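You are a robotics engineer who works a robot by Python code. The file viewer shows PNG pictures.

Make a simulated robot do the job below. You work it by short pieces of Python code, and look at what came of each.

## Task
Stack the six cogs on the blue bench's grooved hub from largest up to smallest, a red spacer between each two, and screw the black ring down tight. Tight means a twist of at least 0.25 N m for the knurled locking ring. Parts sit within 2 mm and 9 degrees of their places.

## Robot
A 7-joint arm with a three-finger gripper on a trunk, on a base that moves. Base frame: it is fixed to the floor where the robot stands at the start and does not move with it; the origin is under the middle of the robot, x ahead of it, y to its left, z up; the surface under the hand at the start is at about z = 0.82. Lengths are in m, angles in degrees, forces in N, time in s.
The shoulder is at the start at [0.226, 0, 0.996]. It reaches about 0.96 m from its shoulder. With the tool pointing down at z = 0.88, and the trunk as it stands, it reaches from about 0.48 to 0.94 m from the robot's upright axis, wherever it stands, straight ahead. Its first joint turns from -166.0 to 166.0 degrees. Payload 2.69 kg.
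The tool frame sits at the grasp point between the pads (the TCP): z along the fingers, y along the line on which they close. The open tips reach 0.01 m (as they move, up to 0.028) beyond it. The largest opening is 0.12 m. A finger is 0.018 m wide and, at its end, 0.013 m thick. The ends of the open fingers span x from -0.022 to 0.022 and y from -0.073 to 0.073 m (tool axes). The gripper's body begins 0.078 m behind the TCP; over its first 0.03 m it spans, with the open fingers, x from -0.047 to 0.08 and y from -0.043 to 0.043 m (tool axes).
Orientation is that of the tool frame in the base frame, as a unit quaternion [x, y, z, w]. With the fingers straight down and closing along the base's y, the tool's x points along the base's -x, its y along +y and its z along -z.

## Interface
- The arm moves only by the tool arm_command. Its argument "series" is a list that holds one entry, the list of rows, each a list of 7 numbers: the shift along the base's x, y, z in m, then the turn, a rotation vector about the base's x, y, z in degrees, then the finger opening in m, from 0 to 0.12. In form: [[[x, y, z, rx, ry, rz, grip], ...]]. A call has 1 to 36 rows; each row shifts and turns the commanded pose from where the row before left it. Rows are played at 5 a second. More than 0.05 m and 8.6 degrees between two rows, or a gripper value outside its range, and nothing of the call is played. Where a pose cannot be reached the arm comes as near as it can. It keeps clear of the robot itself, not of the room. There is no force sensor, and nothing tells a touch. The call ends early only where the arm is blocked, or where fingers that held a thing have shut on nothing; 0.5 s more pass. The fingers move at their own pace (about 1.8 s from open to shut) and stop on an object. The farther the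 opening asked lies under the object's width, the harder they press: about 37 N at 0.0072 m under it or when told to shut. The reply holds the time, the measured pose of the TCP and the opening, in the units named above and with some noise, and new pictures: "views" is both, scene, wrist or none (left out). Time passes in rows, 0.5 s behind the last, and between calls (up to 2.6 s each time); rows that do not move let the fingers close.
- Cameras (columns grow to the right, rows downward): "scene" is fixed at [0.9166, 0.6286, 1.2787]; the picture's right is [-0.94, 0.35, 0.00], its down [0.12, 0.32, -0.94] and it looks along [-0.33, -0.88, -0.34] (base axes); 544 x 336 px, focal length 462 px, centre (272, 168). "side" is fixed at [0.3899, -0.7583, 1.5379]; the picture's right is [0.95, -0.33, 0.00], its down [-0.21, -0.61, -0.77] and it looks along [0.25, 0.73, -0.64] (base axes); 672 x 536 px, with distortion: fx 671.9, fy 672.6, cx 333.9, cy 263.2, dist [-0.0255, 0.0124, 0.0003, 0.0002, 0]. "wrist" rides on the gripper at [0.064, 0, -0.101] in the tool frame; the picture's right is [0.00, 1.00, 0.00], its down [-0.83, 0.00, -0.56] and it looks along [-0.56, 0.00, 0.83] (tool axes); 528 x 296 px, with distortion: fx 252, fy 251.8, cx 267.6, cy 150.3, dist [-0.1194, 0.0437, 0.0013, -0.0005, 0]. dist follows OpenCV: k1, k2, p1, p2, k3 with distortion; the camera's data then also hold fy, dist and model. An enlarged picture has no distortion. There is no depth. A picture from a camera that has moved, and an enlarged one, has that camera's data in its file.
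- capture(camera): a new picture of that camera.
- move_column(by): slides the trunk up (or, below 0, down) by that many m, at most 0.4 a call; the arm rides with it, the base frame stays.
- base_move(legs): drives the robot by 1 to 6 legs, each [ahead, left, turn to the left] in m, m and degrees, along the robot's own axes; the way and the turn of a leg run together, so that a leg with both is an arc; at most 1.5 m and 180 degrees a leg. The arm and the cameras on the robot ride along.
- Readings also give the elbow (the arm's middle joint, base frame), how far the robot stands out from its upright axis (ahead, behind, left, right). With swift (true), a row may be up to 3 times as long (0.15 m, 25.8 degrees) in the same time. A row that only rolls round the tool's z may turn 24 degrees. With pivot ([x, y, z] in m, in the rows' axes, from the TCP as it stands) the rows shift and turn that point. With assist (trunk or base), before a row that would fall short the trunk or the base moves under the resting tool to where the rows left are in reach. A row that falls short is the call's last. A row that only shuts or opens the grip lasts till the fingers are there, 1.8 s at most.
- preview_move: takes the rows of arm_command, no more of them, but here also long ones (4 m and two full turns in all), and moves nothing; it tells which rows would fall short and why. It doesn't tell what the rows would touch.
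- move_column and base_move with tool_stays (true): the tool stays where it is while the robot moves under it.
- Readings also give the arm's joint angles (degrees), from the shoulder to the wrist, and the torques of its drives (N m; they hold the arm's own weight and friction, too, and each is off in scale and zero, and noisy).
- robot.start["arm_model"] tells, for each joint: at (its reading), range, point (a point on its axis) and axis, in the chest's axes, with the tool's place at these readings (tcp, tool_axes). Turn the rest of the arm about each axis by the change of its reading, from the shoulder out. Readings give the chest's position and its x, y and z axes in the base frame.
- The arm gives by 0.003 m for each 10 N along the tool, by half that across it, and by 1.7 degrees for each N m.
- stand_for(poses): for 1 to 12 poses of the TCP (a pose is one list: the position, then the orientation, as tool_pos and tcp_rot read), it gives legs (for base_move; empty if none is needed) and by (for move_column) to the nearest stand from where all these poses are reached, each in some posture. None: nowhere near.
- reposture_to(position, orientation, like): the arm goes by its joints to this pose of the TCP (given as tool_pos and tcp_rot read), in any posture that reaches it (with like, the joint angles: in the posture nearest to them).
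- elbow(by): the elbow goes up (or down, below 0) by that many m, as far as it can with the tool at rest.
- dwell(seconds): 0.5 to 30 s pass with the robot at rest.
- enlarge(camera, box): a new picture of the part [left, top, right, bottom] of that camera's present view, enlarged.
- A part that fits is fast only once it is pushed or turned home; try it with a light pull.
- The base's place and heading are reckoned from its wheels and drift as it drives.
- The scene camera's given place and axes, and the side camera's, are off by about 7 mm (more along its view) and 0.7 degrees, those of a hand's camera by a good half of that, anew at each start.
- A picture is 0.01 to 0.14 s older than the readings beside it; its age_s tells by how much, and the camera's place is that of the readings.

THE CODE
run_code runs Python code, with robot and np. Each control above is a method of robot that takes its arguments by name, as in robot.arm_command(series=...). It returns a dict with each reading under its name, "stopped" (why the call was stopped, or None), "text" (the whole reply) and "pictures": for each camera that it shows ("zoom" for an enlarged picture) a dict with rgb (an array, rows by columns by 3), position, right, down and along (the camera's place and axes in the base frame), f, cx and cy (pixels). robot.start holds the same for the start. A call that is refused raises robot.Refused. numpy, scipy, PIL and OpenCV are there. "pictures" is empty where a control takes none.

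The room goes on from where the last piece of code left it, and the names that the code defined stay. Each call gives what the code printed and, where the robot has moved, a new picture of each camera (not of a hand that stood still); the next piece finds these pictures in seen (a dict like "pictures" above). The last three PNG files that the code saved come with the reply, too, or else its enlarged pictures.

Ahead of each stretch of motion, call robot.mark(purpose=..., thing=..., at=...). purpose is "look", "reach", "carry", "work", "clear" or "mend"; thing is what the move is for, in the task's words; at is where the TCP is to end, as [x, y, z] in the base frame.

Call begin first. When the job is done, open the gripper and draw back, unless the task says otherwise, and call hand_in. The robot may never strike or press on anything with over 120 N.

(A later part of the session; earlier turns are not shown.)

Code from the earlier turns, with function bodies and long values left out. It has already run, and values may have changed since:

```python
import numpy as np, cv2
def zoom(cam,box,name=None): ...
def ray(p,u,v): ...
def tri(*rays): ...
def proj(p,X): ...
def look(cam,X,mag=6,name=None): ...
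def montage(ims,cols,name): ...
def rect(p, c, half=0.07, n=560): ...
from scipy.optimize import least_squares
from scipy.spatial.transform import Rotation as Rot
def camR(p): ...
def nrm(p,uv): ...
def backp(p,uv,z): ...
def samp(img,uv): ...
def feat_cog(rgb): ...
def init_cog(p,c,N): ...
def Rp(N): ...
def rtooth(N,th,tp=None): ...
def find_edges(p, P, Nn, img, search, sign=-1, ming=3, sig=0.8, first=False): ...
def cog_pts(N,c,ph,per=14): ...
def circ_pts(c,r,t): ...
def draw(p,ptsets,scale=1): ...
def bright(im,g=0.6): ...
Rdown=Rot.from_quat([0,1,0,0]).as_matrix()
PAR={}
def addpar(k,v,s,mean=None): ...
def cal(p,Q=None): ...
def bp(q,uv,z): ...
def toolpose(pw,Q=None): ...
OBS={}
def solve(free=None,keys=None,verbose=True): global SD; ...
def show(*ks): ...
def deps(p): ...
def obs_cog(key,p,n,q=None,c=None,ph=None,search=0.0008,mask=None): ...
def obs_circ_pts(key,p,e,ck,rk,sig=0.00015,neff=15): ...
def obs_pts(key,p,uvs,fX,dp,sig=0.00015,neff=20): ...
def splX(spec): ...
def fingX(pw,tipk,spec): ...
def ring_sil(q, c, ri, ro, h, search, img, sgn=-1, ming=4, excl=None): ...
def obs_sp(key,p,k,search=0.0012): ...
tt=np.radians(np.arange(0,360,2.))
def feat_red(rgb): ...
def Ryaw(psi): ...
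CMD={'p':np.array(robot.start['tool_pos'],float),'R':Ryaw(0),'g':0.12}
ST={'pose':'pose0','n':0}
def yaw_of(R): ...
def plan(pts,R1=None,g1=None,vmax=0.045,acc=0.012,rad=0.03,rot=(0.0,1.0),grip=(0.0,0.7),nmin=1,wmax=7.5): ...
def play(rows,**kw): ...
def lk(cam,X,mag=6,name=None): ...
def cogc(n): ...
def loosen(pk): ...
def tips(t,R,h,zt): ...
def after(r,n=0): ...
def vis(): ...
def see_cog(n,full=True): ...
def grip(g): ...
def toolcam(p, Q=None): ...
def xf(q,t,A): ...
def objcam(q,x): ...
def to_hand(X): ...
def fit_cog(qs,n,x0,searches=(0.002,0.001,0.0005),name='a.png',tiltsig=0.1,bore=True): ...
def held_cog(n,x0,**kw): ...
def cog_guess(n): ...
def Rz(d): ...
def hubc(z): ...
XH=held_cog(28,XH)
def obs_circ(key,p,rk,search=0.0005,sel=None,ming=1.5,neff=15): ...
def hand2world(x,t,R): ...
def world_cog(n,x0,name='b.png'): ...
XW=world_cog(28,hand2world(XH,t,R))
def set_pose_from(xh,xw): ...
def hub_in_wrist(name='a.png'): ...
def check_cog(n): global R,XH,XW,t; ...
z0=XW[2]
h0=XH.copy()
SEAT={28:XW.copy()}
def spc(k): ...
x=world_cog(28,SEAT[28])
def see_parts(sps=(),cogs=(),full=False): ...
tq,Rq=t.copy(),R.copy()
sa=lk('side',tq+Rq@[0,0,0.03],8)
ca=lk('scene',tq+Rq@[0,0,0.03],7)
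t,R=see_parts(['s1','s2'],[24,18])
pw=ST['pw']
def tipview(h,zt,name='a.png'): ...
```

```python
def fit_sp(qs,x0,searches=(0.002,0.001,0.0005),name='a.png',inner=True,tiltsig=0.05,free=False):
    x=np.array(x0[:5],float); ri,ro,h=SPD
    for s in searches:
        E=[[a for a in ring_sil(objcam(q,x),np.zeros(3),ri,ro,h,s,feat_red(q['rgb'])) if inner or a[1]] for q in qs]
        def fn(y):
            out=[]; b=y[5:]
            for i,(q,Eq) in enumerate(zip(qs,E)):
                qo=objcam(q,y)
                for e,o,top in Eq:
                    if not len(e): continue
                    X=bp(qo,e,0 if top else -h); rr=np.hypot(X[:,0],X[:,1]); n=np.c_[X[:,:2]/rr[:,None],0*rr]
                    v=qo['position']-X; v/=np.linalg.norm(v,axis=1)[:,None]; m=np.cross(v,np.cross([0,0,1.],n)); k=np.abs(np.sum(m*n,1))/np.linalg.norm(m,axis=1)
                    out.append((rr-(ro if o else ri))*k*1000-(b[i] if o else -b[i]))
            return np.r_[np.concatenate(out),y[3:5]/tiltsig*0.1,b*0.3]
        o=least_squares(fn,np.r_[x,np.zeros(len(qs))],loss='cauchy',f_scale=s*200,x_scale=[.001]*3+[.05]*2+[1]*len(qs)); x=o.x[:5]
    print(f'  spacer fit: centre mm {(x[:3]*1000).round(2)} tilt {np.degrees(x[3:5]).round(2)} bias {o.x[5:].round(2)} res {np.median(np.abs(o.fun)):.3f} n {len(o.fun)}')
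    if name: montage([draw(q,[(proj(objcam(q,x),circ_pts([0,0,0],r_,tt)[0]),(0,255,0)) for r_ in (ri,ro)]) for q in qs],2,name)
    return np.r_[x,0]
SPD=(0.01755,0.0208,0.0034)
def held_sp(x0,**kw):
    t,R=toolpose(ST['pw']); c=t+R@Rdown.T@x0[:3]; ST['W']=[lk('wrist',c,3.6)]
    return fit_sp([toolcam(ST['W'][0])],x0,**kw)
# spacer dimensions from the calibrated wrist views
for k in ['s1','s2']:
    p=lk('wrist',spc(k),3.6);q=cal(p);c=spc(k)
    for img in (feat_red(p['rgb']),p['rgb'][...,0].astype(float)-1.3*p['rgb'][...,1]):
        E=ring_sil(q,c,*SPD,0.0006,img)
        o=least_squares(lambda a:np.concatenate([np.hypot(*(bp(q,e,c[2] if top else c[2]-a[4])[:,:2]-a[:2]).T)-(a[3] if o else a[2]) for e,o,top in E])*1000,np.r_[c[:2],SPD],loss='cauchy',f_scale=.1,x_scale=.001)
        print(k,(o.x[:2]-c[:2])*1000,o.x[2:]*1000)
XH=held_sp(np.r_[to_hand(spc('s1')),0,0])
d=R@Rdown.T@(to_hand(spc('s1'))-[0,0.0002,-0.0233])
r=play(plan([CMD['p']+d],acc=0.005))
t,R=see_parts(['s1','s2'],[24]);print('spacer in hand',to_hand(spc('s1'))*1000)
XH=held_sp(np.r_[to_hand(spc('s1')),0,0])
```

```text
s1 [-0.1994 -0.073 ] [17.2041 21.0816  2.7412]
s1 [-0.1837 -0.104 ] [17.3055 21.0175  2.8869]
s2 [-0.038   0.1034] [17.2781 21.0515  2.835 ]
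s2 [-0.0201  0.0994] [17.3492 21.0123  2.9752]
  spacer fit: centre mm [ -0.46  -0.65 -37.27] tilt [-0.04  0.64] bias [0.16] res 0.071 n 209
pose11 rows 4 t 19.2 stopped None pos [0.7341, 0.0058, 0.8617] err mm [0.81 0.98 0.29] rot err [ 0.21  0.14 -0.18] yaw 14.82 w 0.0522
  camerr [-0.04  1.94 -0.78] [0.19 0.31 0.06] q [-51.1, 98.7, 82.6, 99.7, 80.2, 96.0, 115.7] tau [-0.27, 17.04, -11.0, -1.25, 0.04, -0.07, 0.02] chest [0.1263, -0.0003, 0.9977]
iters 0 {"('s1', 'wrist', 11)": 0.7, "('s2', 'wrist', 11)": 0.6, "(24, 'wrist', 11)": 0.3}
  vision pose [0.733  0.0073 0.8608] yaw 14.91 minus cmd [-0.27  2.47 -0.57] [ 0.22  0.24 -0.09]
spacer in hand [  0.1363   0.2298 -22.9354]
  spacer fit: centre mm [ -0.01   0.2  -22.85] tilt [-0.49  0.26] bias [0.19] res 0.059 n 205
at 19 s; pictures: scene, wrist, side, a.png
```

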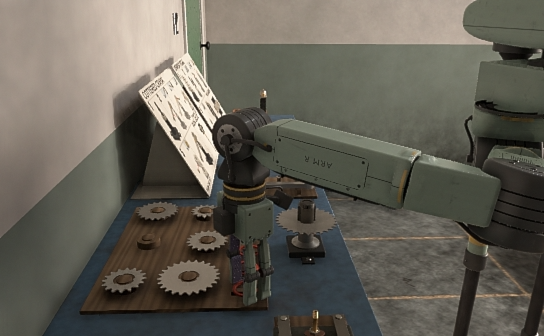

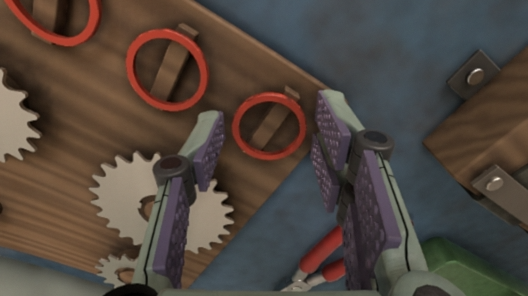

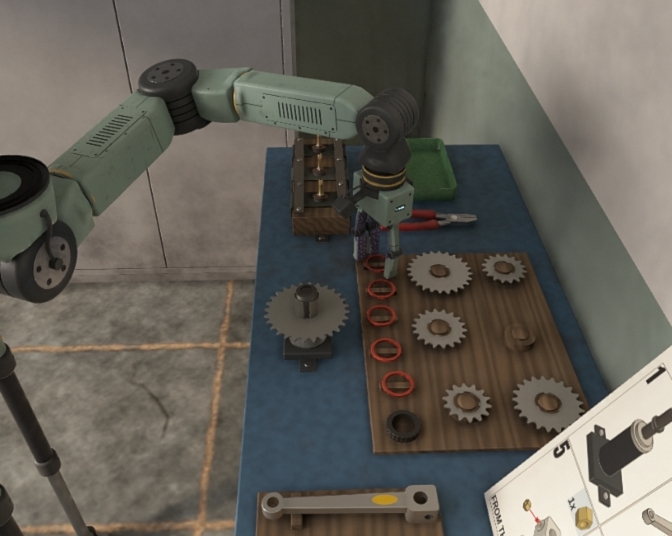

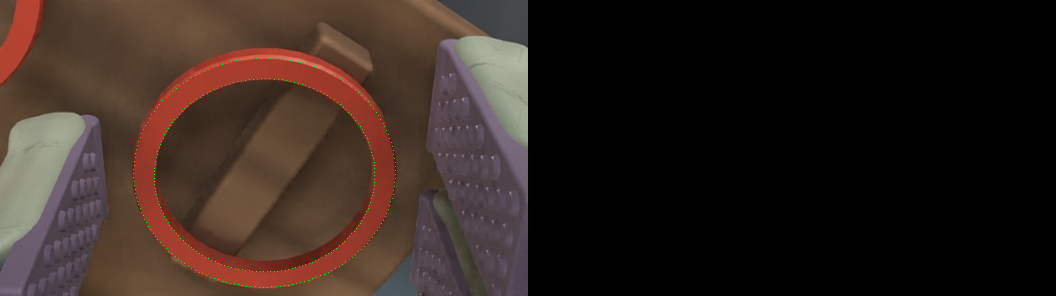

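```python
SPD=(0.0174,0.021,0.003)
r=grip(0.036)
XH=held_sp(XH)
sa=lk('side',spc('s1'),10);ca=lk('scene',spc('s1'),9)
montage([bright(sa['rgb']),bright(ca['rgb'])],2,'b.png')
tipview(r['gripper_width']/2,0.0275,'c.png')
```

```text
pose12 rows 1 t 20.3 stopped None pos [0.734, 0.0059, 0.8619] err mm [0.71 1.08 0.49] rot err [ 0.21  0.14 -0.18] yaw 14.82 w 0.0412
  camerr [-0.12  2.05 -0.57] [0.19 0.3  0.06] q [-51.2, 98.7, 82.6, 99.7, 80.2, 96.0, 115.6] tau [-0.03, 17.76, -10.85, -1.64, 0.05, 0.0, 0.02] chest [0.1263, -0.0003, 0.9977]
  spacer fit: centre mm [  0.19   0.52 -23.2 ] tilt [-0.27  0.27] bias [0.07] res 0.070 n 205
at 20 s; pictures: scene, wrist, side, a.png, b.png, c.png
```

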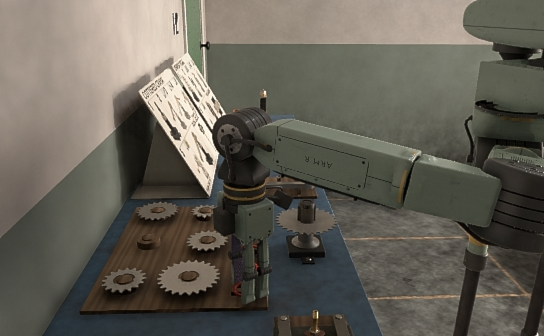

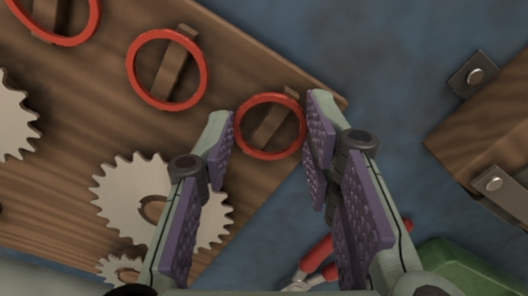

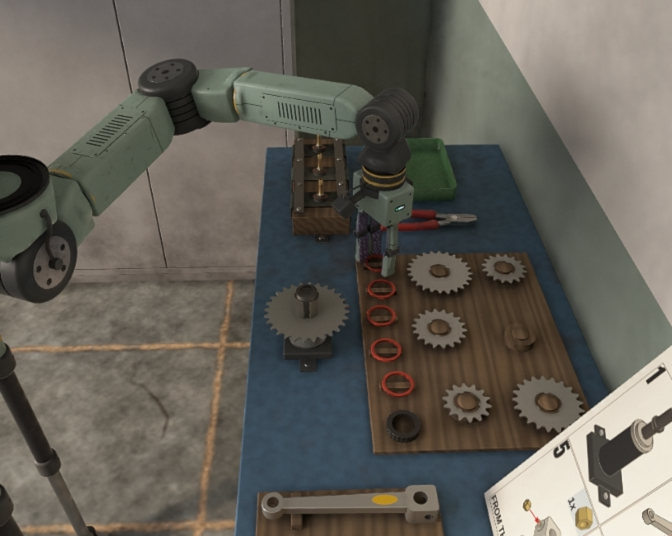

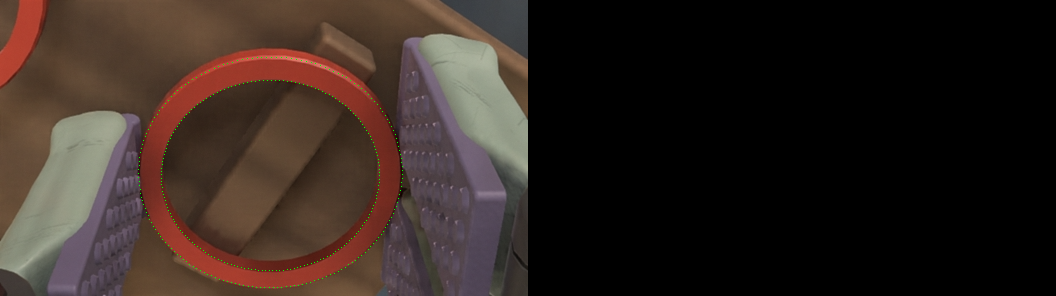

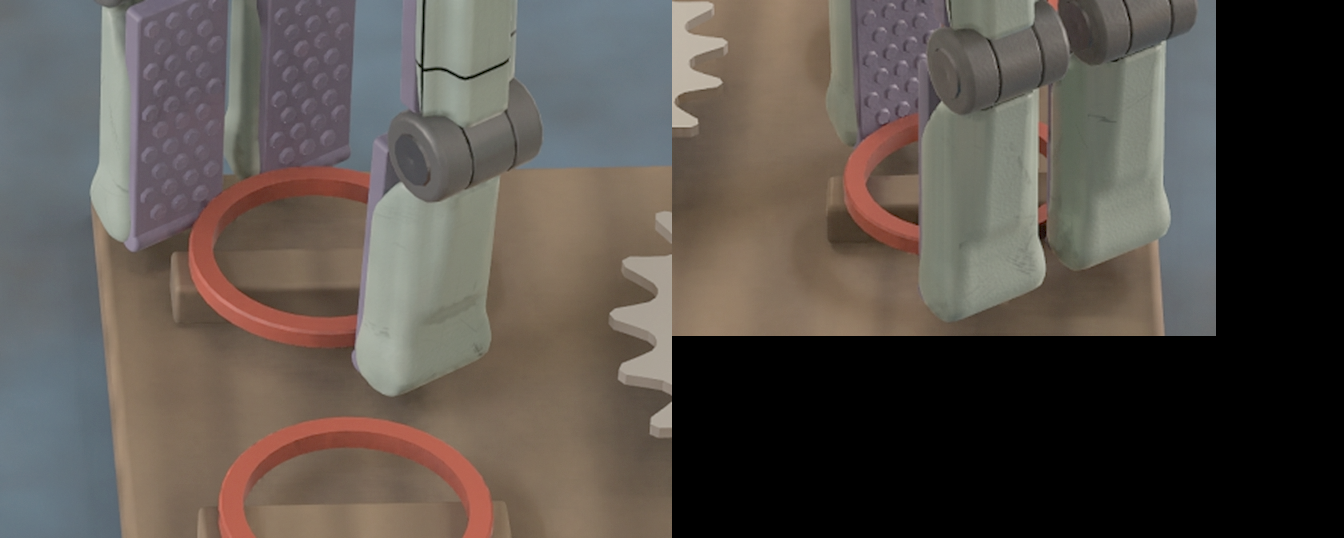

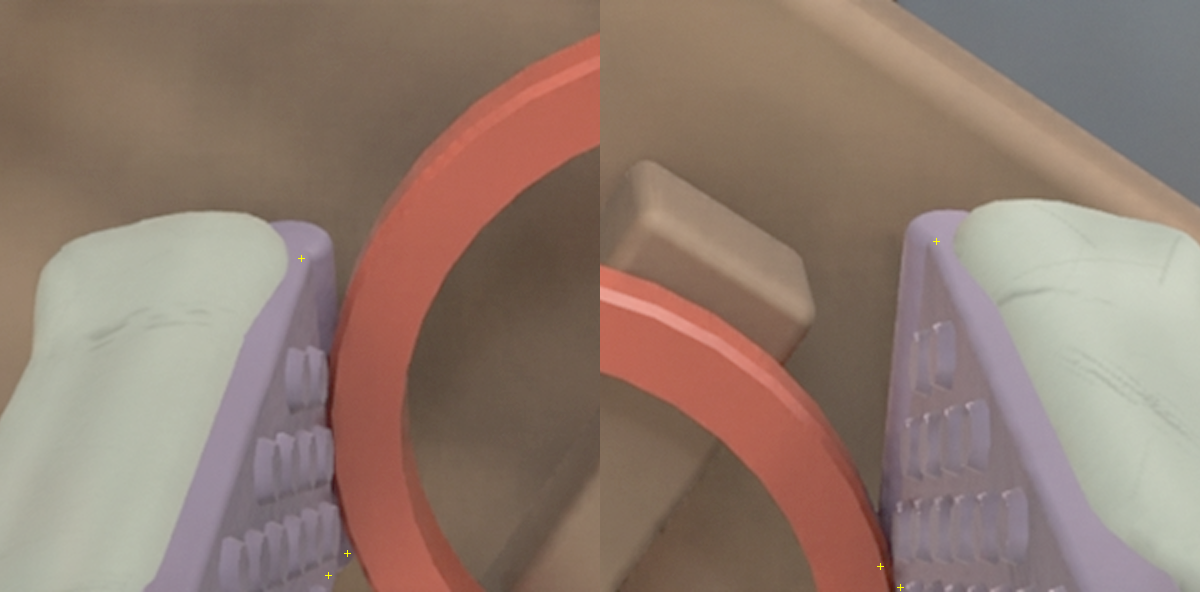

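```python
def check_sp():
    global XH,XW,t,R
    XH=held_sp(XH,name=None,inner=False); t,R=toolpose(ST['pw']); x0=hand2world(XH,t,R)
    XW=fit_sp([cal(lk('side',x0[:3],8)),cal(lk('scene',x0[:3],8))],x0,name='b.png',searches=(0.003,0.0015,0.0007,0.0005))
    print('  spacer - hub',((XW[:2]-PAR['hub'])*1000).round(2),'top above collar %.2f'%((XW[2]-PAR['collar'][1])*1000))
    PAR[ST['pose']][:3]+=XW[:3]-x0[:3]; t,R=vis()
def pose_from_top(n):
    x=SEAT[n]; t,R=toolpose(ST['pw']); xh=np.r_[to_hand(x[:3]),0,0,x[5]-np.radians(yaw_of(R))]
    xh=held_cog(n,xh,name=None,bore=False); set_pose_from(xh,x); t,R=vis(); xw=hand2world(XH,t,R)
    print('  by wrist on top cog: part - hub',((xw[:2]-PAR['hub'])*1000).round(2),'top above collar %.2f'%((xw[2]-PAR['collar'][1])*1000)); return xw
def carry(thing,psi,ztop,zend,off):
    tgt=hubc(ztop)-Rz(psi)@XH[:3]-off; p=CMD['p']; zh=0.955-XH[2]
    robot.mark(purpose='carry',thing=thing,at=[float(tgt[0]),float(tgt[1]),float(zend-XH[2])])
    L=np.linalg.norm((p-tgt)[:2])
    via=[np.r_[p[:2],zh-0.01]] if L<0.2 else [p+[0,0,0.06],np.r_[tgt[:2]+(p-tgt)[:2]*0.12/L,zh]]
    return play(plan(via+[np.r_[tgt[:2],zh],tgt],Ryaw(psi),rad=0.04,rot=(0.1,0.85),vmax=0.04,acc=0.007))
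r=carry('red spacer',50,0.918,0.887,np.array([0,0.0015,0.0005]))
check_sp(); hub_in_wrist(); xw=pose_from_top(28)
```

```text
pose13 rows 15 t 23.6 stopped None pos [0.5786, -0.1081, 0.9413] err mm [0.68 0.66 0.6 ] rot err [-0.15  0.06 -0.2 ] yaw 49.80 w 0.0412
  camerr [ 2.41 -0.21 -0.75] [-0.47  0.2   0.05] q [-49.7, 110.0, 70.6, 122.1, 62.7, 94.6, 53.2] tau [-0.33, 12.36, -8.97, -3.96, 0.08, -0.13, 0.07] chest [0.1263, -0.0003, 0.9972]
  spacer fit: centre mm [ -0.13   0.5  -22.76] tilt [-0.77 -0.23] bias [-0.15] res 0.025 n 101
  spacer fit: centre mm [ 577.15 -106.84  916.27] tilt [-1.17 -0.16] bias [0.07 0.09] res 0.076 n 270
  spacer - hub [-0.49 -0.06] top above collar 36.03
  vision pose [ 0.5777 -0.1069  0.939 ] yaw 50.05 minus cmd [-0.22  1.88 -1.68] [-0.47  0.2   0.05]
  hub seen by wrist minus model [ 0.04 -0.06  0.  ] r 8.87 81
  cog28 fit: centre mm [  0.83   0.4  -57.57] tilt [ 0.   -0.34] phase 83.23 res 0.035 n 429
  vision pose [ 0.5774 -0.1073  0.9397] yaw 50.01 minus cmd [-0.49  1.48 -0.98] [-0.31  0.24  0.01]
  by wrist on top cog: part - hub [-0.77 -0.39] top above collar 36.73
at 24 s; pictures: scene, wrist, side, b.png, a.png
```

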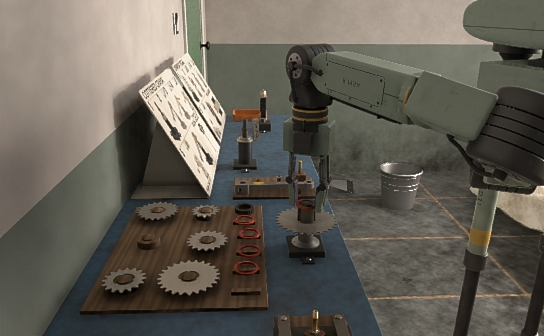

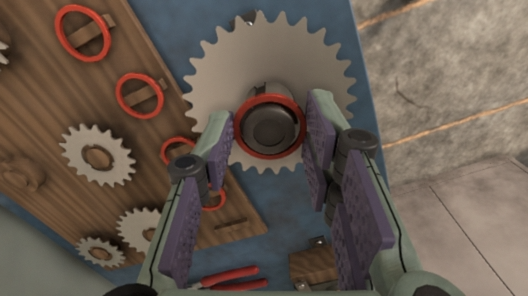

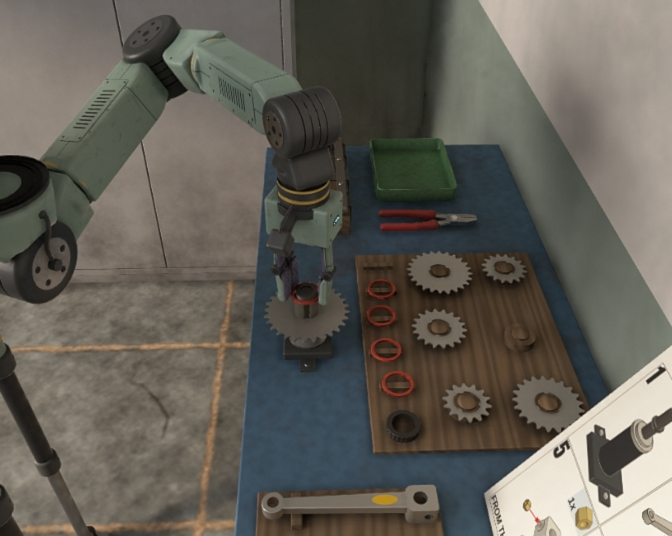

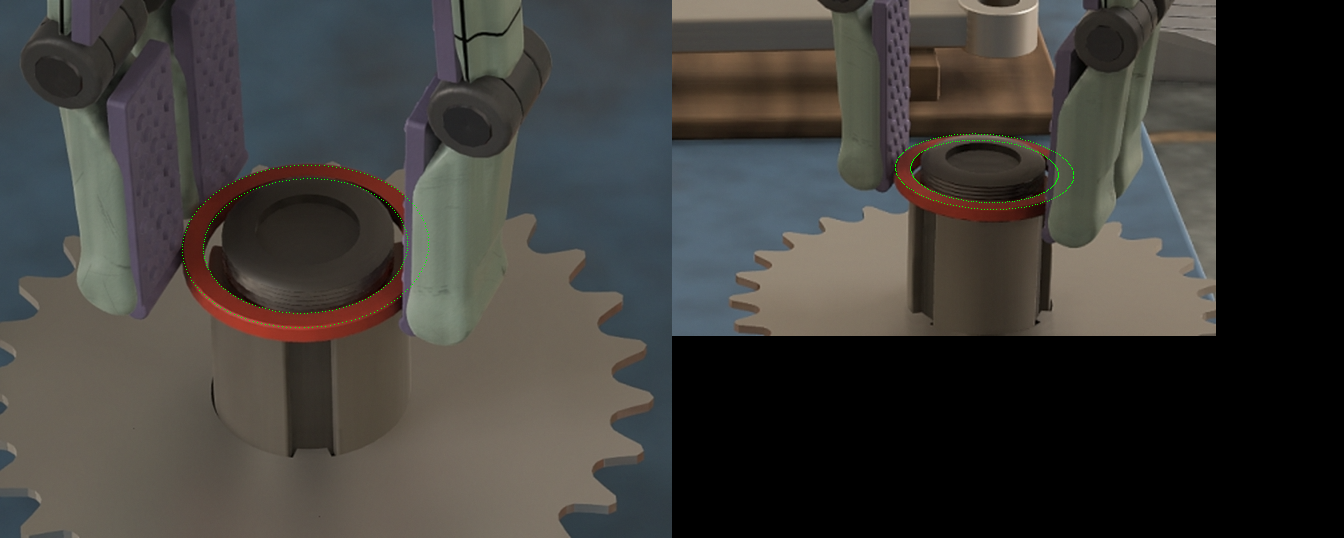

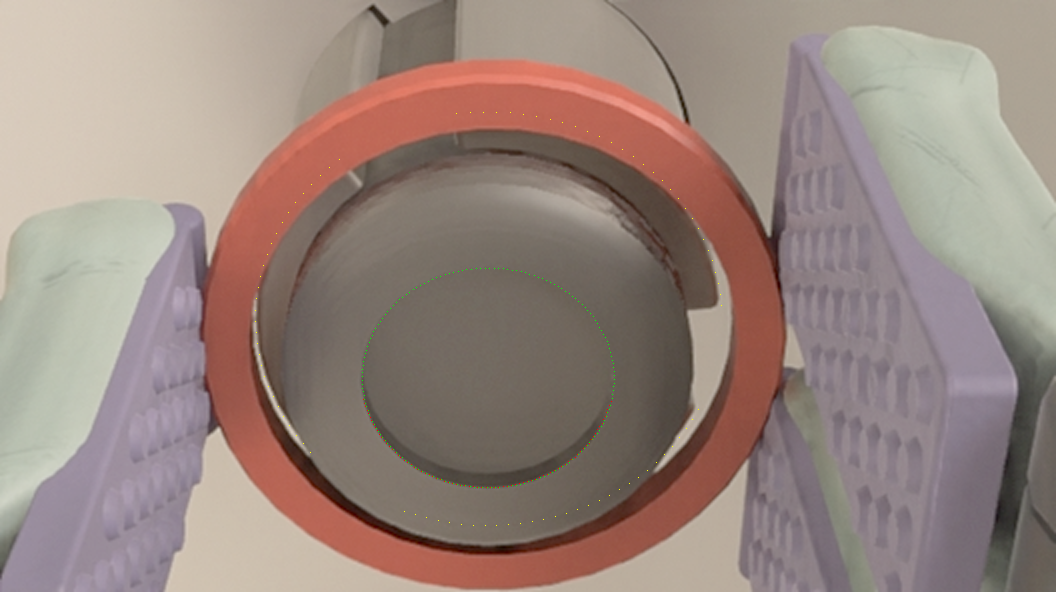

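```python
z0=XW[2];h0=XH.copy()
g=CMD['g']
r=play([[0.00055,0.0001,-0.0002,0,0,0,g],[0,0,-0.0008,0,0,0,g],[0,0,-0.0015,0,0,0,g],[0,0,-0.0015,0,0,0,g]])
check_sp(); xw=pose_from_top(28)
if z0-XW[2]>0.003 and abs(XH[2]-h0[2])<0.0005 and np.abs(XW[3:5]).max()<0.04:
    dz=SEAT[28][2]+0.0004+0.028-t[2]
    r=play(plan([CMD['p']+np.r_[0.5*(PAR['hub']-XW[:2]),dz]],acc=0.004,vmax=0.008))
    check_sp(); xw=pose_from_top(28)
```

```text
pose14 rows 4 t 24.7 stopped None pos [0.5798, -0.1082, 0.9378] err mm [1.33 0.46 1.1 ] rot err [-0.15  0.06 -0.2 ] yaw 49.80 w 0.0412
  camerr [ 0.5   1.2  -0.19] [-0.33  0.15  0.12] q [-49.7, 109.8, 71.0, 122.2, 63.0, 94.4, 53.2] tau [-0.16, 12.35, -8.95, -4.02, 0.14, -0.05, 0.02] chest [0.1263, -0.0003, 0.9972]
  spacer fit: centre mm [ -0.16   0.5  -22.7 ] tilt [-0.78 -0.12] bias [-0.16] res 0.023 n 108
  spacer fit: centre mm [ 577.83 -106.52  913.31] tilt [-0.9  -0.34] bias [0.   0.06] res 0.049 n 238
  spacer - hub [0.19 0.26] top above collar 33.06
  vision pose [ 0.5784 -0.1066  0.936 ] yaw 50.12 minus cmd [-0.09  2.07 -0.69] [-0.33  0.15  0.12]
  cog28 fit: centre mm [  0.18   0.8  -54.67] tilt [-0.02 -0.37] phase 83.22 res 0.037 n 426
  vision pose [ 0.5781 -0.107   0.9368] yaw 50.03 minus cmd [-0.35  1.61  0.11] [-0.29  0.23  0.03]
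  by wrist on top cog: part - hub [-0.1  -0.18] top above collar 33.86
at 25 s; pictures: scene, wrist, side, b.png
```

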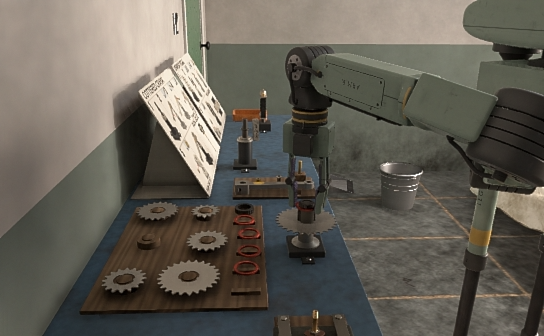

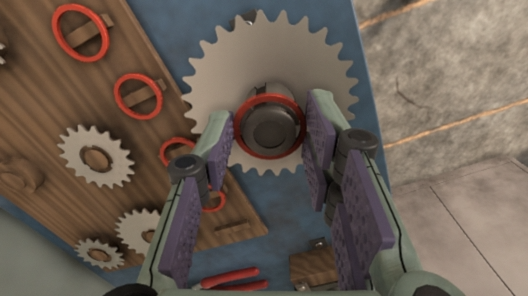

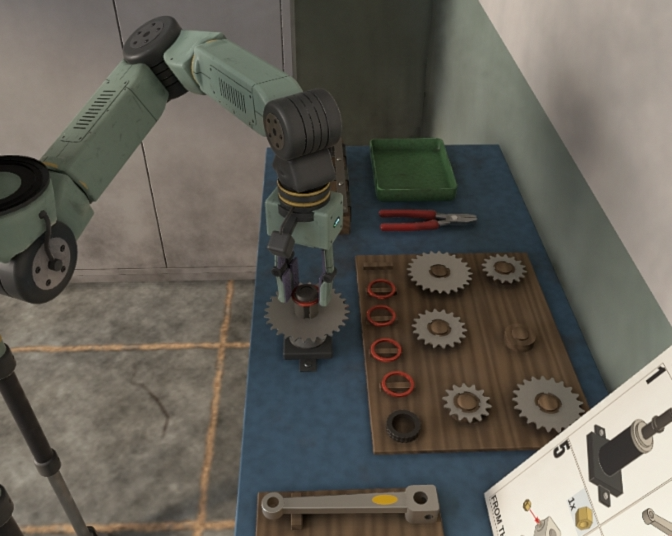

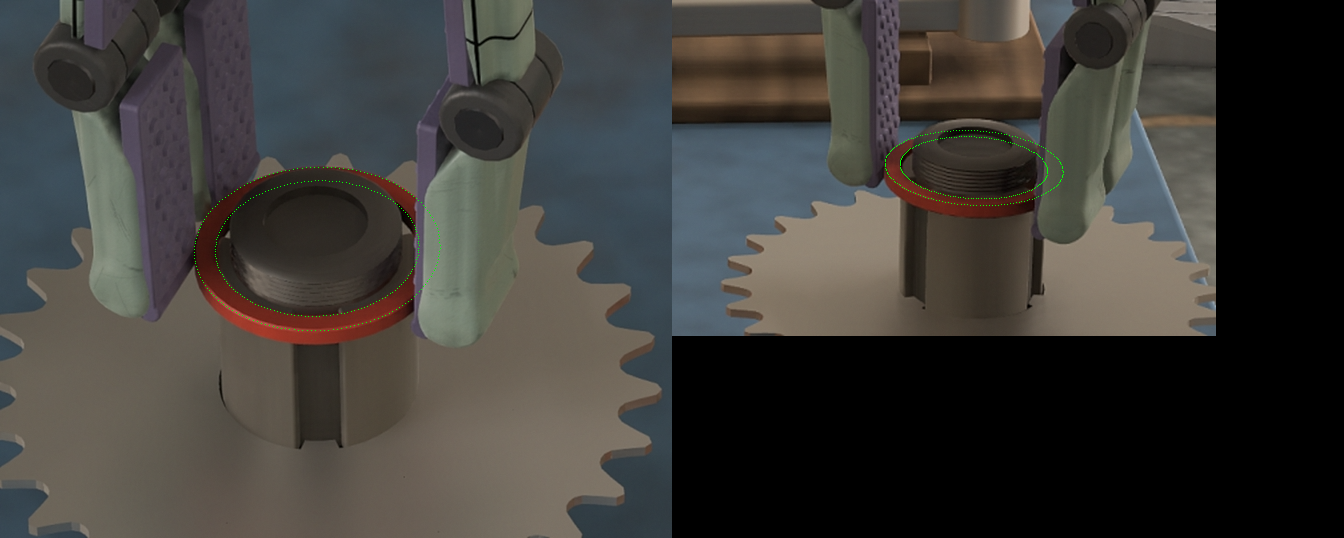

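```python
dz=SEAT[28][2]+0.0004+0.028-t[2]
r=play(plan([CMD['p']+np.r_[0,0,dz]],acc=0.004,vmax=0.008))
check_sp(); xw=pose_from_top(28)
```

```text
pose15 rows 6 t 26.1 stopped None pos [0.5791, -0.1083, 0.9122] err mm [0.63 0.36 0.96] rot err [-0.2   0.16 -0.31] yaw 49.69 w 0.0412
  camerr [-0.29  1.82  0.29] [-0.54  0.31  0.12] q [-49.7, 108.1, 73.8, 124.1, 65.8, 92.3, 52.7] tau [-0.98, 12.96, -8.13, -4.98, 0.91, 0.53, 0.08] chest [0.1261, -0.0004, 0.9973]
  spacer fit: centre mm [  0.21   0.57 -23.04] tilt [-1.53 -2.45] bias [-0.06] res 0.029 n 61
  spacer fit: centre mm [ 577.5  -106.35  888.18] tilt [-0.56  0.51] bias [0.04 0.12] res 0.049 n 187
  spacer - hub [-0.14  0.43] top above collar 7.94
  vision pose [ 0.5779 -0.1067  0.9112] yaw 50.12 minus cmd [-0.54  2.   -0.01] [-0.54  0.31  0.12]
  cog28 fit: centre mm [  0.05   0.59 -29.61] tilt [ 0.04 -0.5 ] phase 83.28 res 0.037 n 319
  vision pose [ 0.578  -0.1069  0.9118] yaw 49.99 minus cmd [-0.51  1.8   0.52] [-0.45  0.3  -0.01]
  by wrist on top cog: part - hub [-0.1   0.28] top above collar 8.47
at 26 s; pictures: scene, wrist, side, b.png
```

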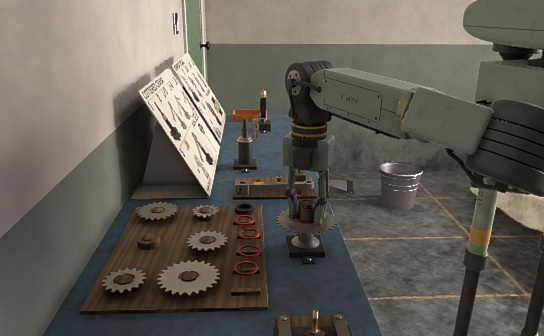

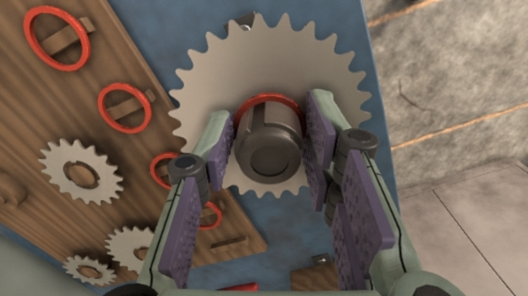

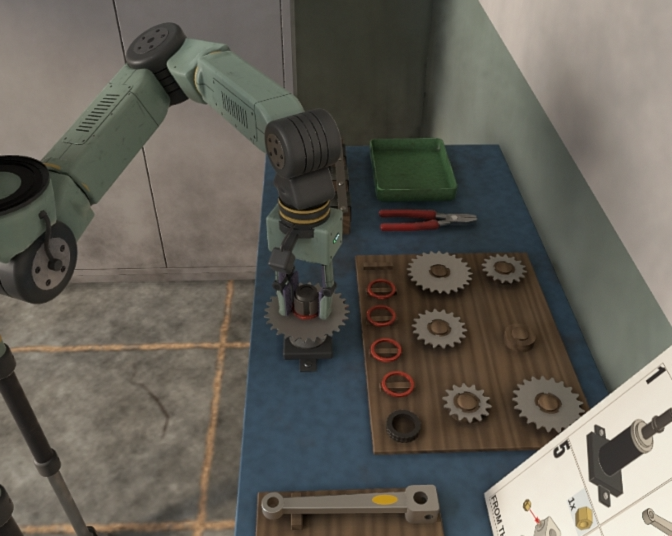

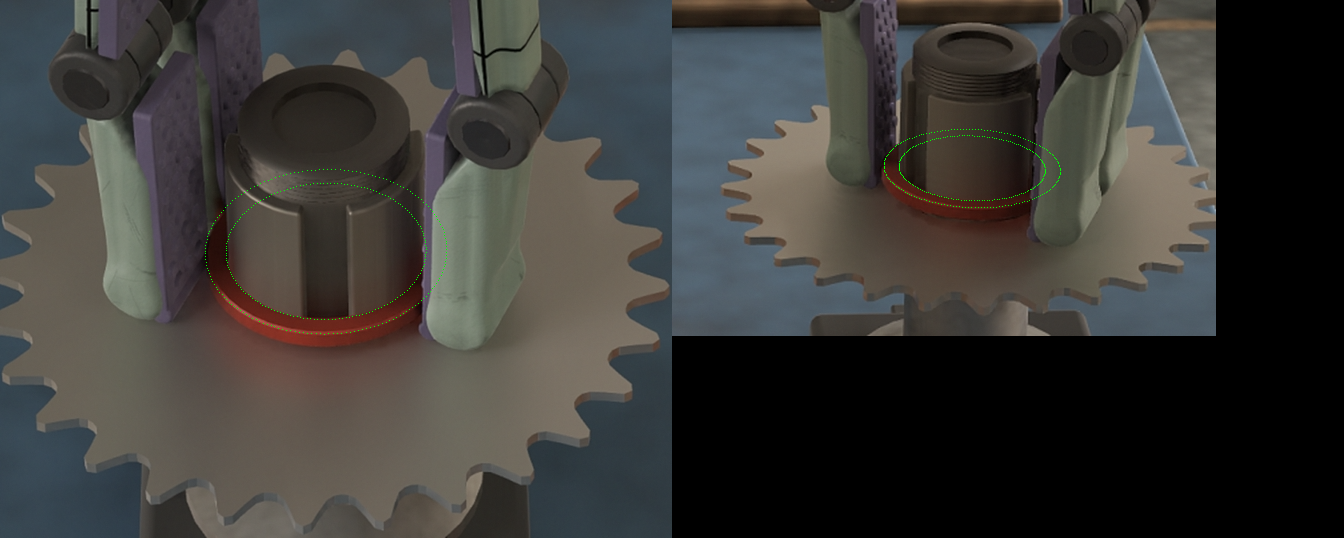

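```python
AM=robot.start['arm_model']
def fk(q):
    P=[np.array(p) for p in AM['point']];A=[np.array(a) for a in AM['axis']];tc=np.array(AM['tcp']);d=np.radians(np.array(q)-AM['at'])
    for i in range(7):
        M=Rot.from_rotvec(A[i]*d[i]).as_matrix()
        for j in range(i+1,7): P[j]=P[i]+M@(P[j]-P[i]);A[j]=M@A[j]
        tc=P[i]+M@(tc-P[i])
    return np.array(P),np.array(A),tc
def side_force(r=None,dz=-0.025):
    r=ST['r'] if r is None else r
    P,A,tc=fk(r['joint angles']); J=np.cross(A,tc+[0,0,dz]-P)[[0,4,5],:2]; w=np.array([0.3,1,1])
    return np.linalg.lstsq(J*w[:,None],np.array(r['joint torques'])[[0,4,5]]*w,rcond=None)[0]
print('force the hand exerts',side_force())
g=CMD['g']
r=play([[0.0002,-0.0005,-0.0007,0,0,0,g],[0,0,-0.0005,0,0,0,g],[0,0,0,0,0,0,g],[0,0,0,0,0,0,0.052]])
def world_sp(x0,name='b.png'):
    x=fit_sp([cal(lk('side',x0[:3],8)),cal(lk('scene',x0[:3],8))],x0,name=name,searches=(0.003,0.0015,0.0007,0.0005))
    print('  spacer - hub',((x[:2]-PAR['hub'])*1000).round(2),'top above collar %.2f'%((x[2]-PAR['collar'][1])*1000)); return x
SEAT['s1']=world_sp(np.r_[hubc(SEAT[28][2]+0.003),0,0,0])
for n in (24,21,18,16,14):
    ph=np.degrees(PAR[f'c{n}'][2]); print(n,'OD',round(2*(Rp(n)+0.0032),4),'turn',((np.degrees(PAR['spl'][2])-ph+60)%120-60).round(1),'tooth between the two fingers at yaw',[float(round(x,1)) for x in sorted(((ph-90+360/n*np.arange(n)+180)%360-180)) if -40<x<110])
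```

```text
force the hand exerts [2.9386 2.6175]
pose16 rows 4 t 27.3 stopped None pos [0.5785, -0.1078, 0.9124] err mm [-0.17  1.36  2.36] rot err [-0.05  0.1  -0.2 ] yaw 49.80 w 0.0519
  camerr [0.74 1.3  0.63] [-0.16  0.13 -0.01] q [-49.6, 108.2, 74.0, 124.2, 66.0, 92.3, 52.5] tau [0.05, 12.05, -7.94, -3.79, 0.06, 0.22, 0.1] chest [0.1262, -0.0003, 0.9972]
  spacer fit: centre mm [ 577.5  -106.7   885.57] tilt [-0.72  0.12] bias [0.03 0.07] res 0.051 n 237
  spacer - hub [-0.14  0.08] top above collar 5.32
24 OD 0.1037 turn -7.0 tooth between the two fingers at yaw [-25.1, -10.1, 4.9, 19.9, 34.9, 49.9, 64.9, 79.9, 94.9, 109.9]
21 OD 0.0916 turn -54.0 tooth between the two fingers at yaw [-23.1, -5.9, 11.2, 28.4, 45.5, 62.7, 79.8, 96.9]
18 OD 0.0795 turn 19.0 tooth between the two fingers at yaw [-36.1, -16.1, 3.9, 23.9, 43.9, 63.9, 83.9, 103.9]
16 OD 0.0715 turn -28.0 tooth between the two fingers at yaw [-34.1, -11.6, 10.9, 33.4, 55.9, 78.4, 100.9]
14 OD 0.0635 turn 45.0 tooth between the two fingers at yaw [-19.2, 6.5, 32.2, 57.9, 83.7, 109.4]
at 27 s; pictures: scene, wrist, side, b.png
```

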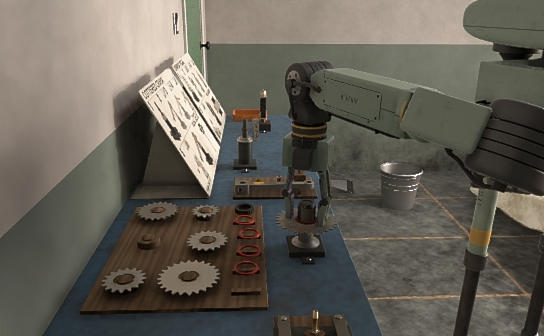

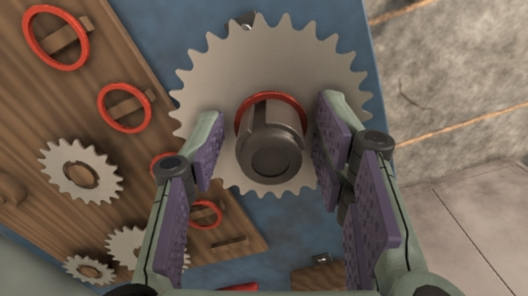

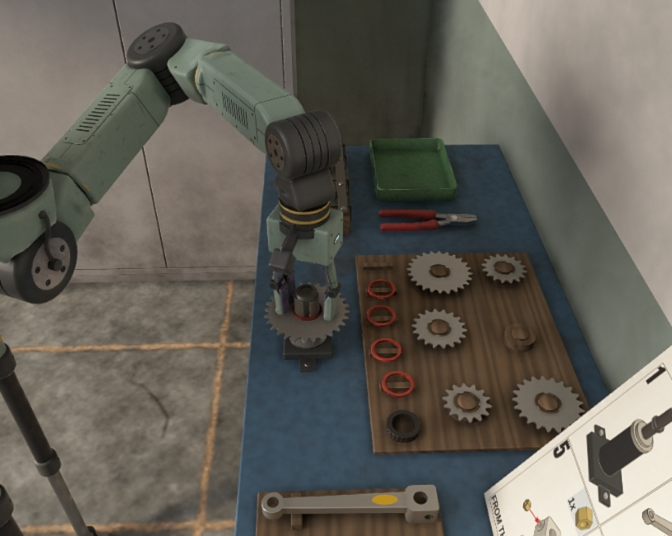

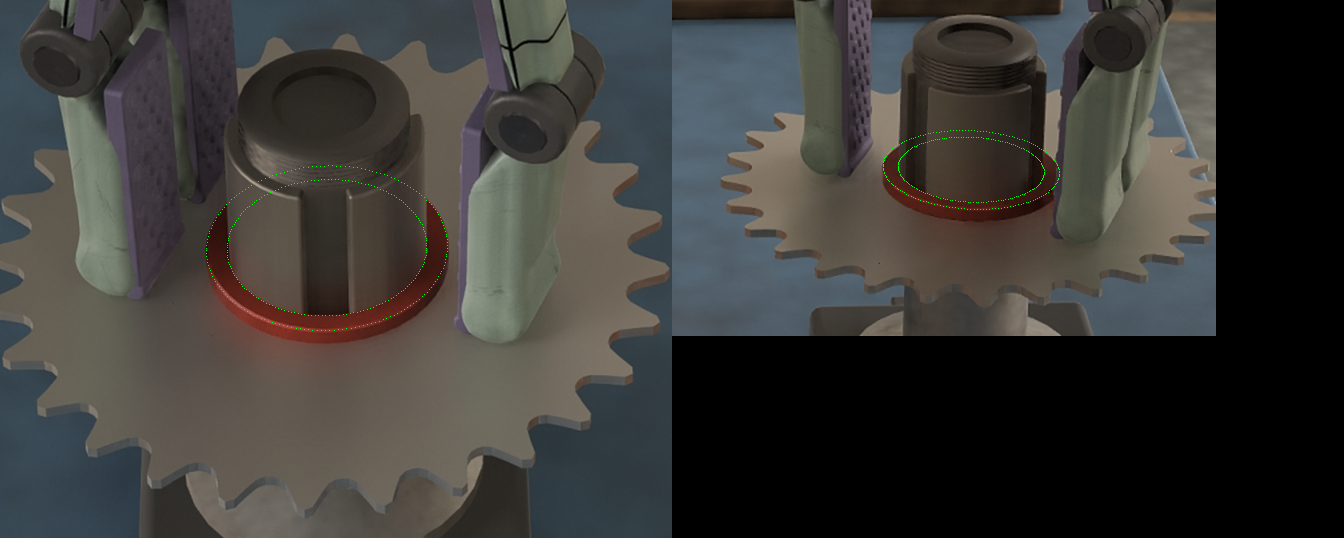

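```python
def tipz(w,L=0.062):
    y0=0.06-np.sqrt(0.036*L-0.000324); return 0.028-(L-np.sqrt(L*L-(w/2-y0)**2))
def reach(thing,c,psi,w,zend,hover=0.008,off=np.array([-0.0003,0.0026,0]),gr=(0.0,0.7)):
    tgt=np.r_[c[:2],c[2]+tipz(w)+hover]-off; p=CMD['p']
    robot.mark(purpose='reach',thing=thing,at=[float(tgt[0]),float(tgt[1]),float(zend)])
    return play(plan([np.r_[p[:2],0.975],np.r_[tgt[:2],0.945],tgt],Ryaw(psi),w,rad=0.03,rot=(0.2,0.85),grip=gr,acc=0.009))
r=reach('second cog',cogc(24),49.9,0.110,0.857)
t,R=see_cog(24)
sa=lk('side',t+R@[0,0.055,0.015],12);ca=lk('scene',t+R@[0,-0.055,0.015],12);sb=lk('side',t+R@[0,-0.055,0.015],12);cb=lk('scene',t+R@[0,0.055,0.015],12)
w=r['gripper_width'];print(tipz(w))
montage([draw(dict(rgb=bright(p['rgb'])),[(proj(cal(p),tips(t,R,w/2,tipz(w))),(255,255,0))]) for p in (sa,sb,ca,cb)],2,'b.png')
tipview(w/2,tipz(w),'c.png')
```

```text
pose17 rows 14 t 30.4 stopped None pos [0.8168, -0.0502, 0.8653] err mm [1.39 1.29 0.65] rot err [ 0.16  0.2  -0.1 ] yaw 49.80 w 0.1097
  camerr [0.79 1.53 0.47] [0.02 0.27 0.05] q [-34.9, 100.6, 87.1, 78.4, 80.1, 95.1, 86.1] tau [-0.17, 20.56, -10.65, -1.27, 0.03, -0.03, 0.06] chest [0.1263, -0.0003, 0.9972]
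  res [np.float64(0.028), np.float64(0.024), np.float64(0.036), np.float64(0.036)]
  vision pose [ 0.816  -0.0491  0.8651] yaw 49.89 minus cmd [0.58 2.38 0.48] [ 0.02  0.34 -0.01]
  cog in tool [ 0.47  0.24 23.01]
0.014573534884312633
at 30 s; pictures: scene, wrist, side, a.png, b.png, c.png
```

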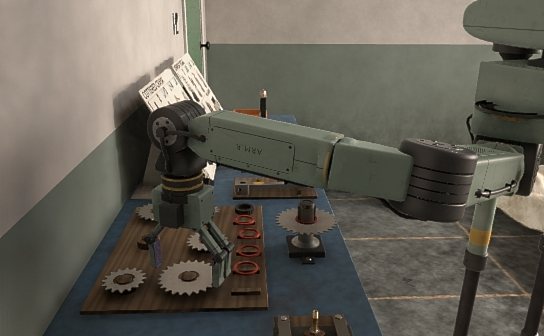

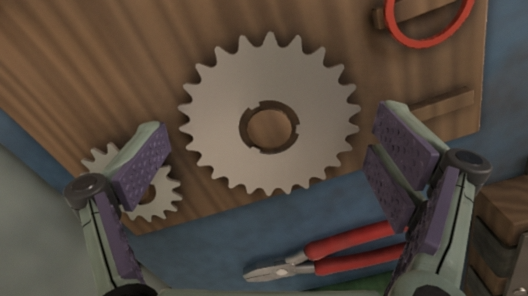

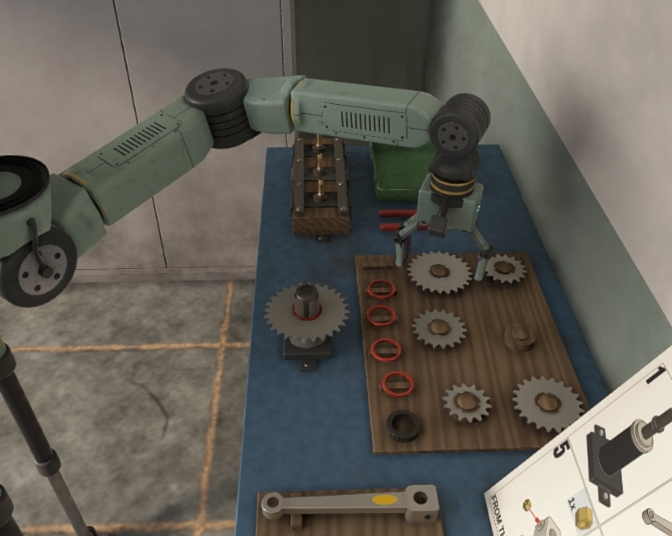

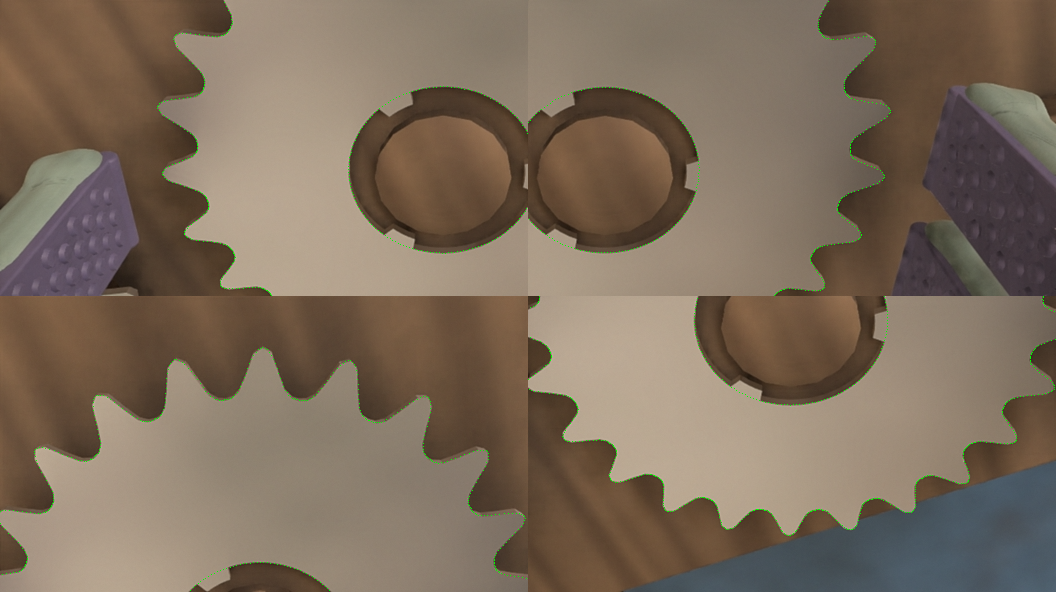

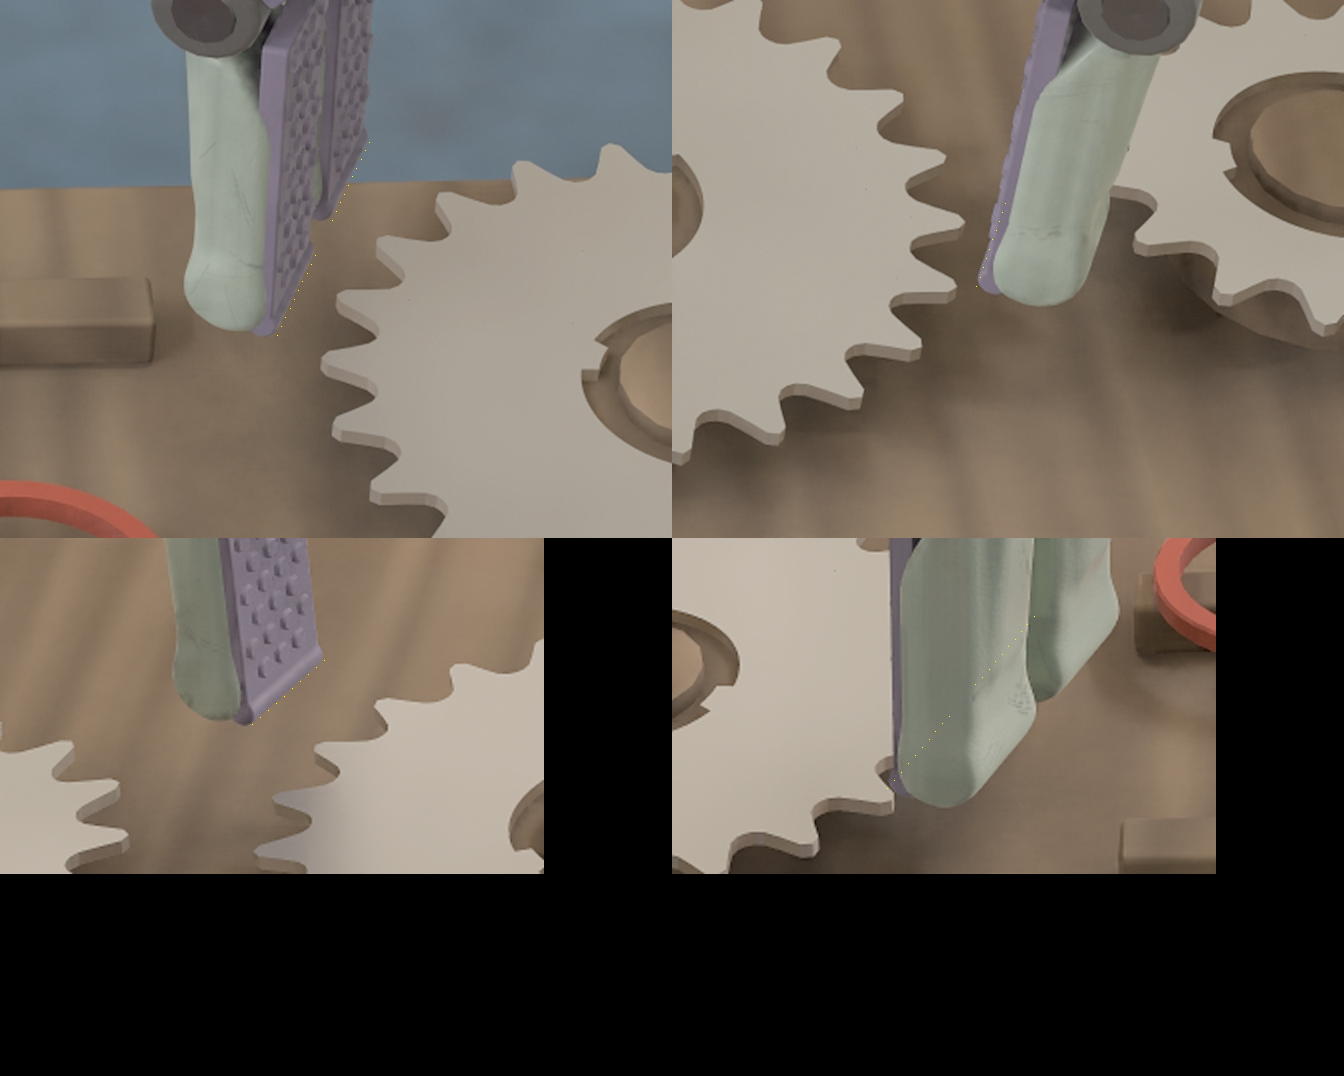

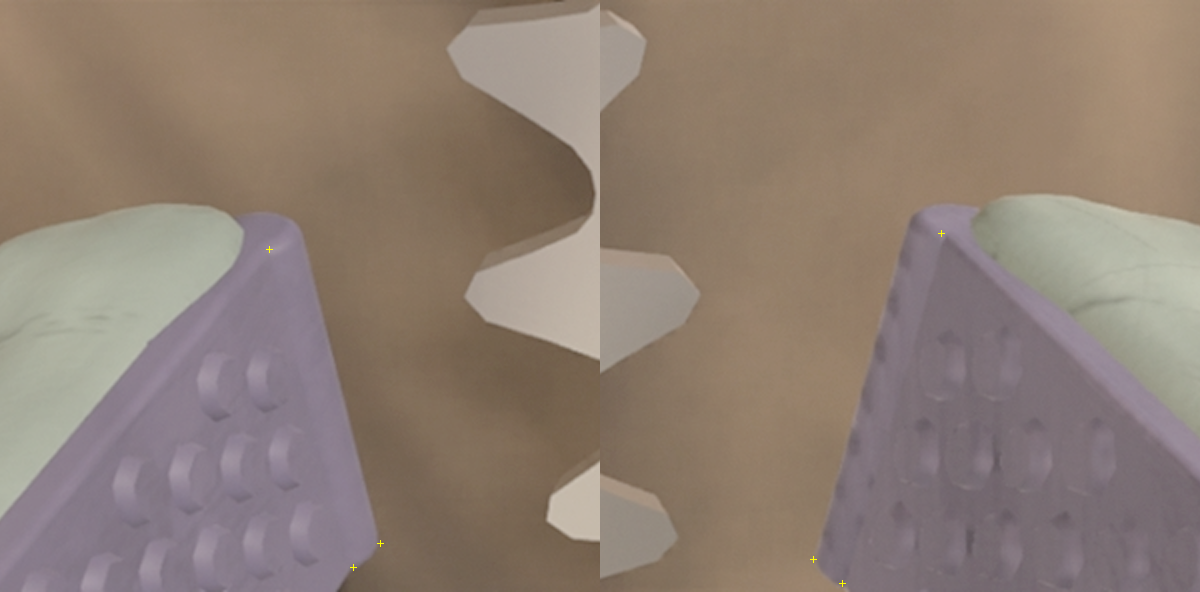

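```python
def span(n):
    Rr=Rp(n)+0.0032; a=Rr*np.cos(2*np.pi/n); b=Rr if n%2==0 else Rr*np.cos(np.pi/n); return a+b,(b-a)/2
def take_cog(n,depth=0.0028):
    global XH,t,R,r
    w,yo=span(n); t,R=toolpose(ST['pw']); d=R@Rdown.T@(to_hand(cogc(n))-[0,yo,-(tipz(w)-depth)])
    r=play(plan([CMD['p']+d],acc=0.004)); t,R=see_cog(n,False); x0=cog_guess(n); dd=tipz(w)+x0[2]; print('  tips below top at contact',dd*1000)
    if abs(dd-depth)<0.0009 and np.hypot(x0[0],x0[1]-yo)<0.002:
        r=grip(w-0.0065); XH=held_cog(n,x0); tipview(r['gripper_width']/2,tipz(w-0.006),'c.png'); print('  marker z',tipz(w-0.006))
take_cog(24)
```

```text
pose18 rows 3 t 31.2 stopped None pos [0.8154, -0.0524, 0.857] err mm [-0.15 -0.14  0.75] rot err [ 0.16  0.2  -0.1 ] yaw 49.80 w 0.1097
  camerr [ 1.47  0.82 -0.95] [-0.08  0.31  0.07] q [-34.9, 100.0, 87.6, 78.8, 80.6, 94.5, 85.9] tau [-0.48, 20.1, -10.72, -1.12, 0.07, -0.06, 0.0] chest [0.1263, -0.0003, 0.9972]
  res [np.float64(0.03), np.float64(0.022), np.float64(0.04), np.float64(0.032)]
  vision pose [ 0.8157 -0.0505  0.8561] yaw 49.89 minus cmd [ 0.19  1.81 -0.11] [ 0.    0.38 -0.01]
  cog in tool [-0.7   0.95 14.03]
  tips below top at contact 3.3910888992554673
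pose19 rows 1 t 32.3 stopped None pos [0.8153, -0.0523, 0.8574] err mm [-0.25 -0.04  1.15] rot err [ 0.1  -0.21 -0.25] yaw 49.65 w 0.1002
  camerr [ 2.13  0.76 -0.96] [-0.22 -0.1   0.03] q [-35.2, 100.0, 87.5, 79.3, 80.8, 94.1, 85.6] tau [0.14, 19.79, -10.78, -1.64, -0.07, -0.01, 0.1] chest [0.1263, -0.0003, 0.9972]
  cog24 fit: centre mm [  0.59   0.56 -14.17] tilt [-0.61 -0.19] phase 89.99 res 0.023 n 520
  marker z 0.019315068911174186
at 32 s; pictures: scene, wrist, side, a.png, c.png
```

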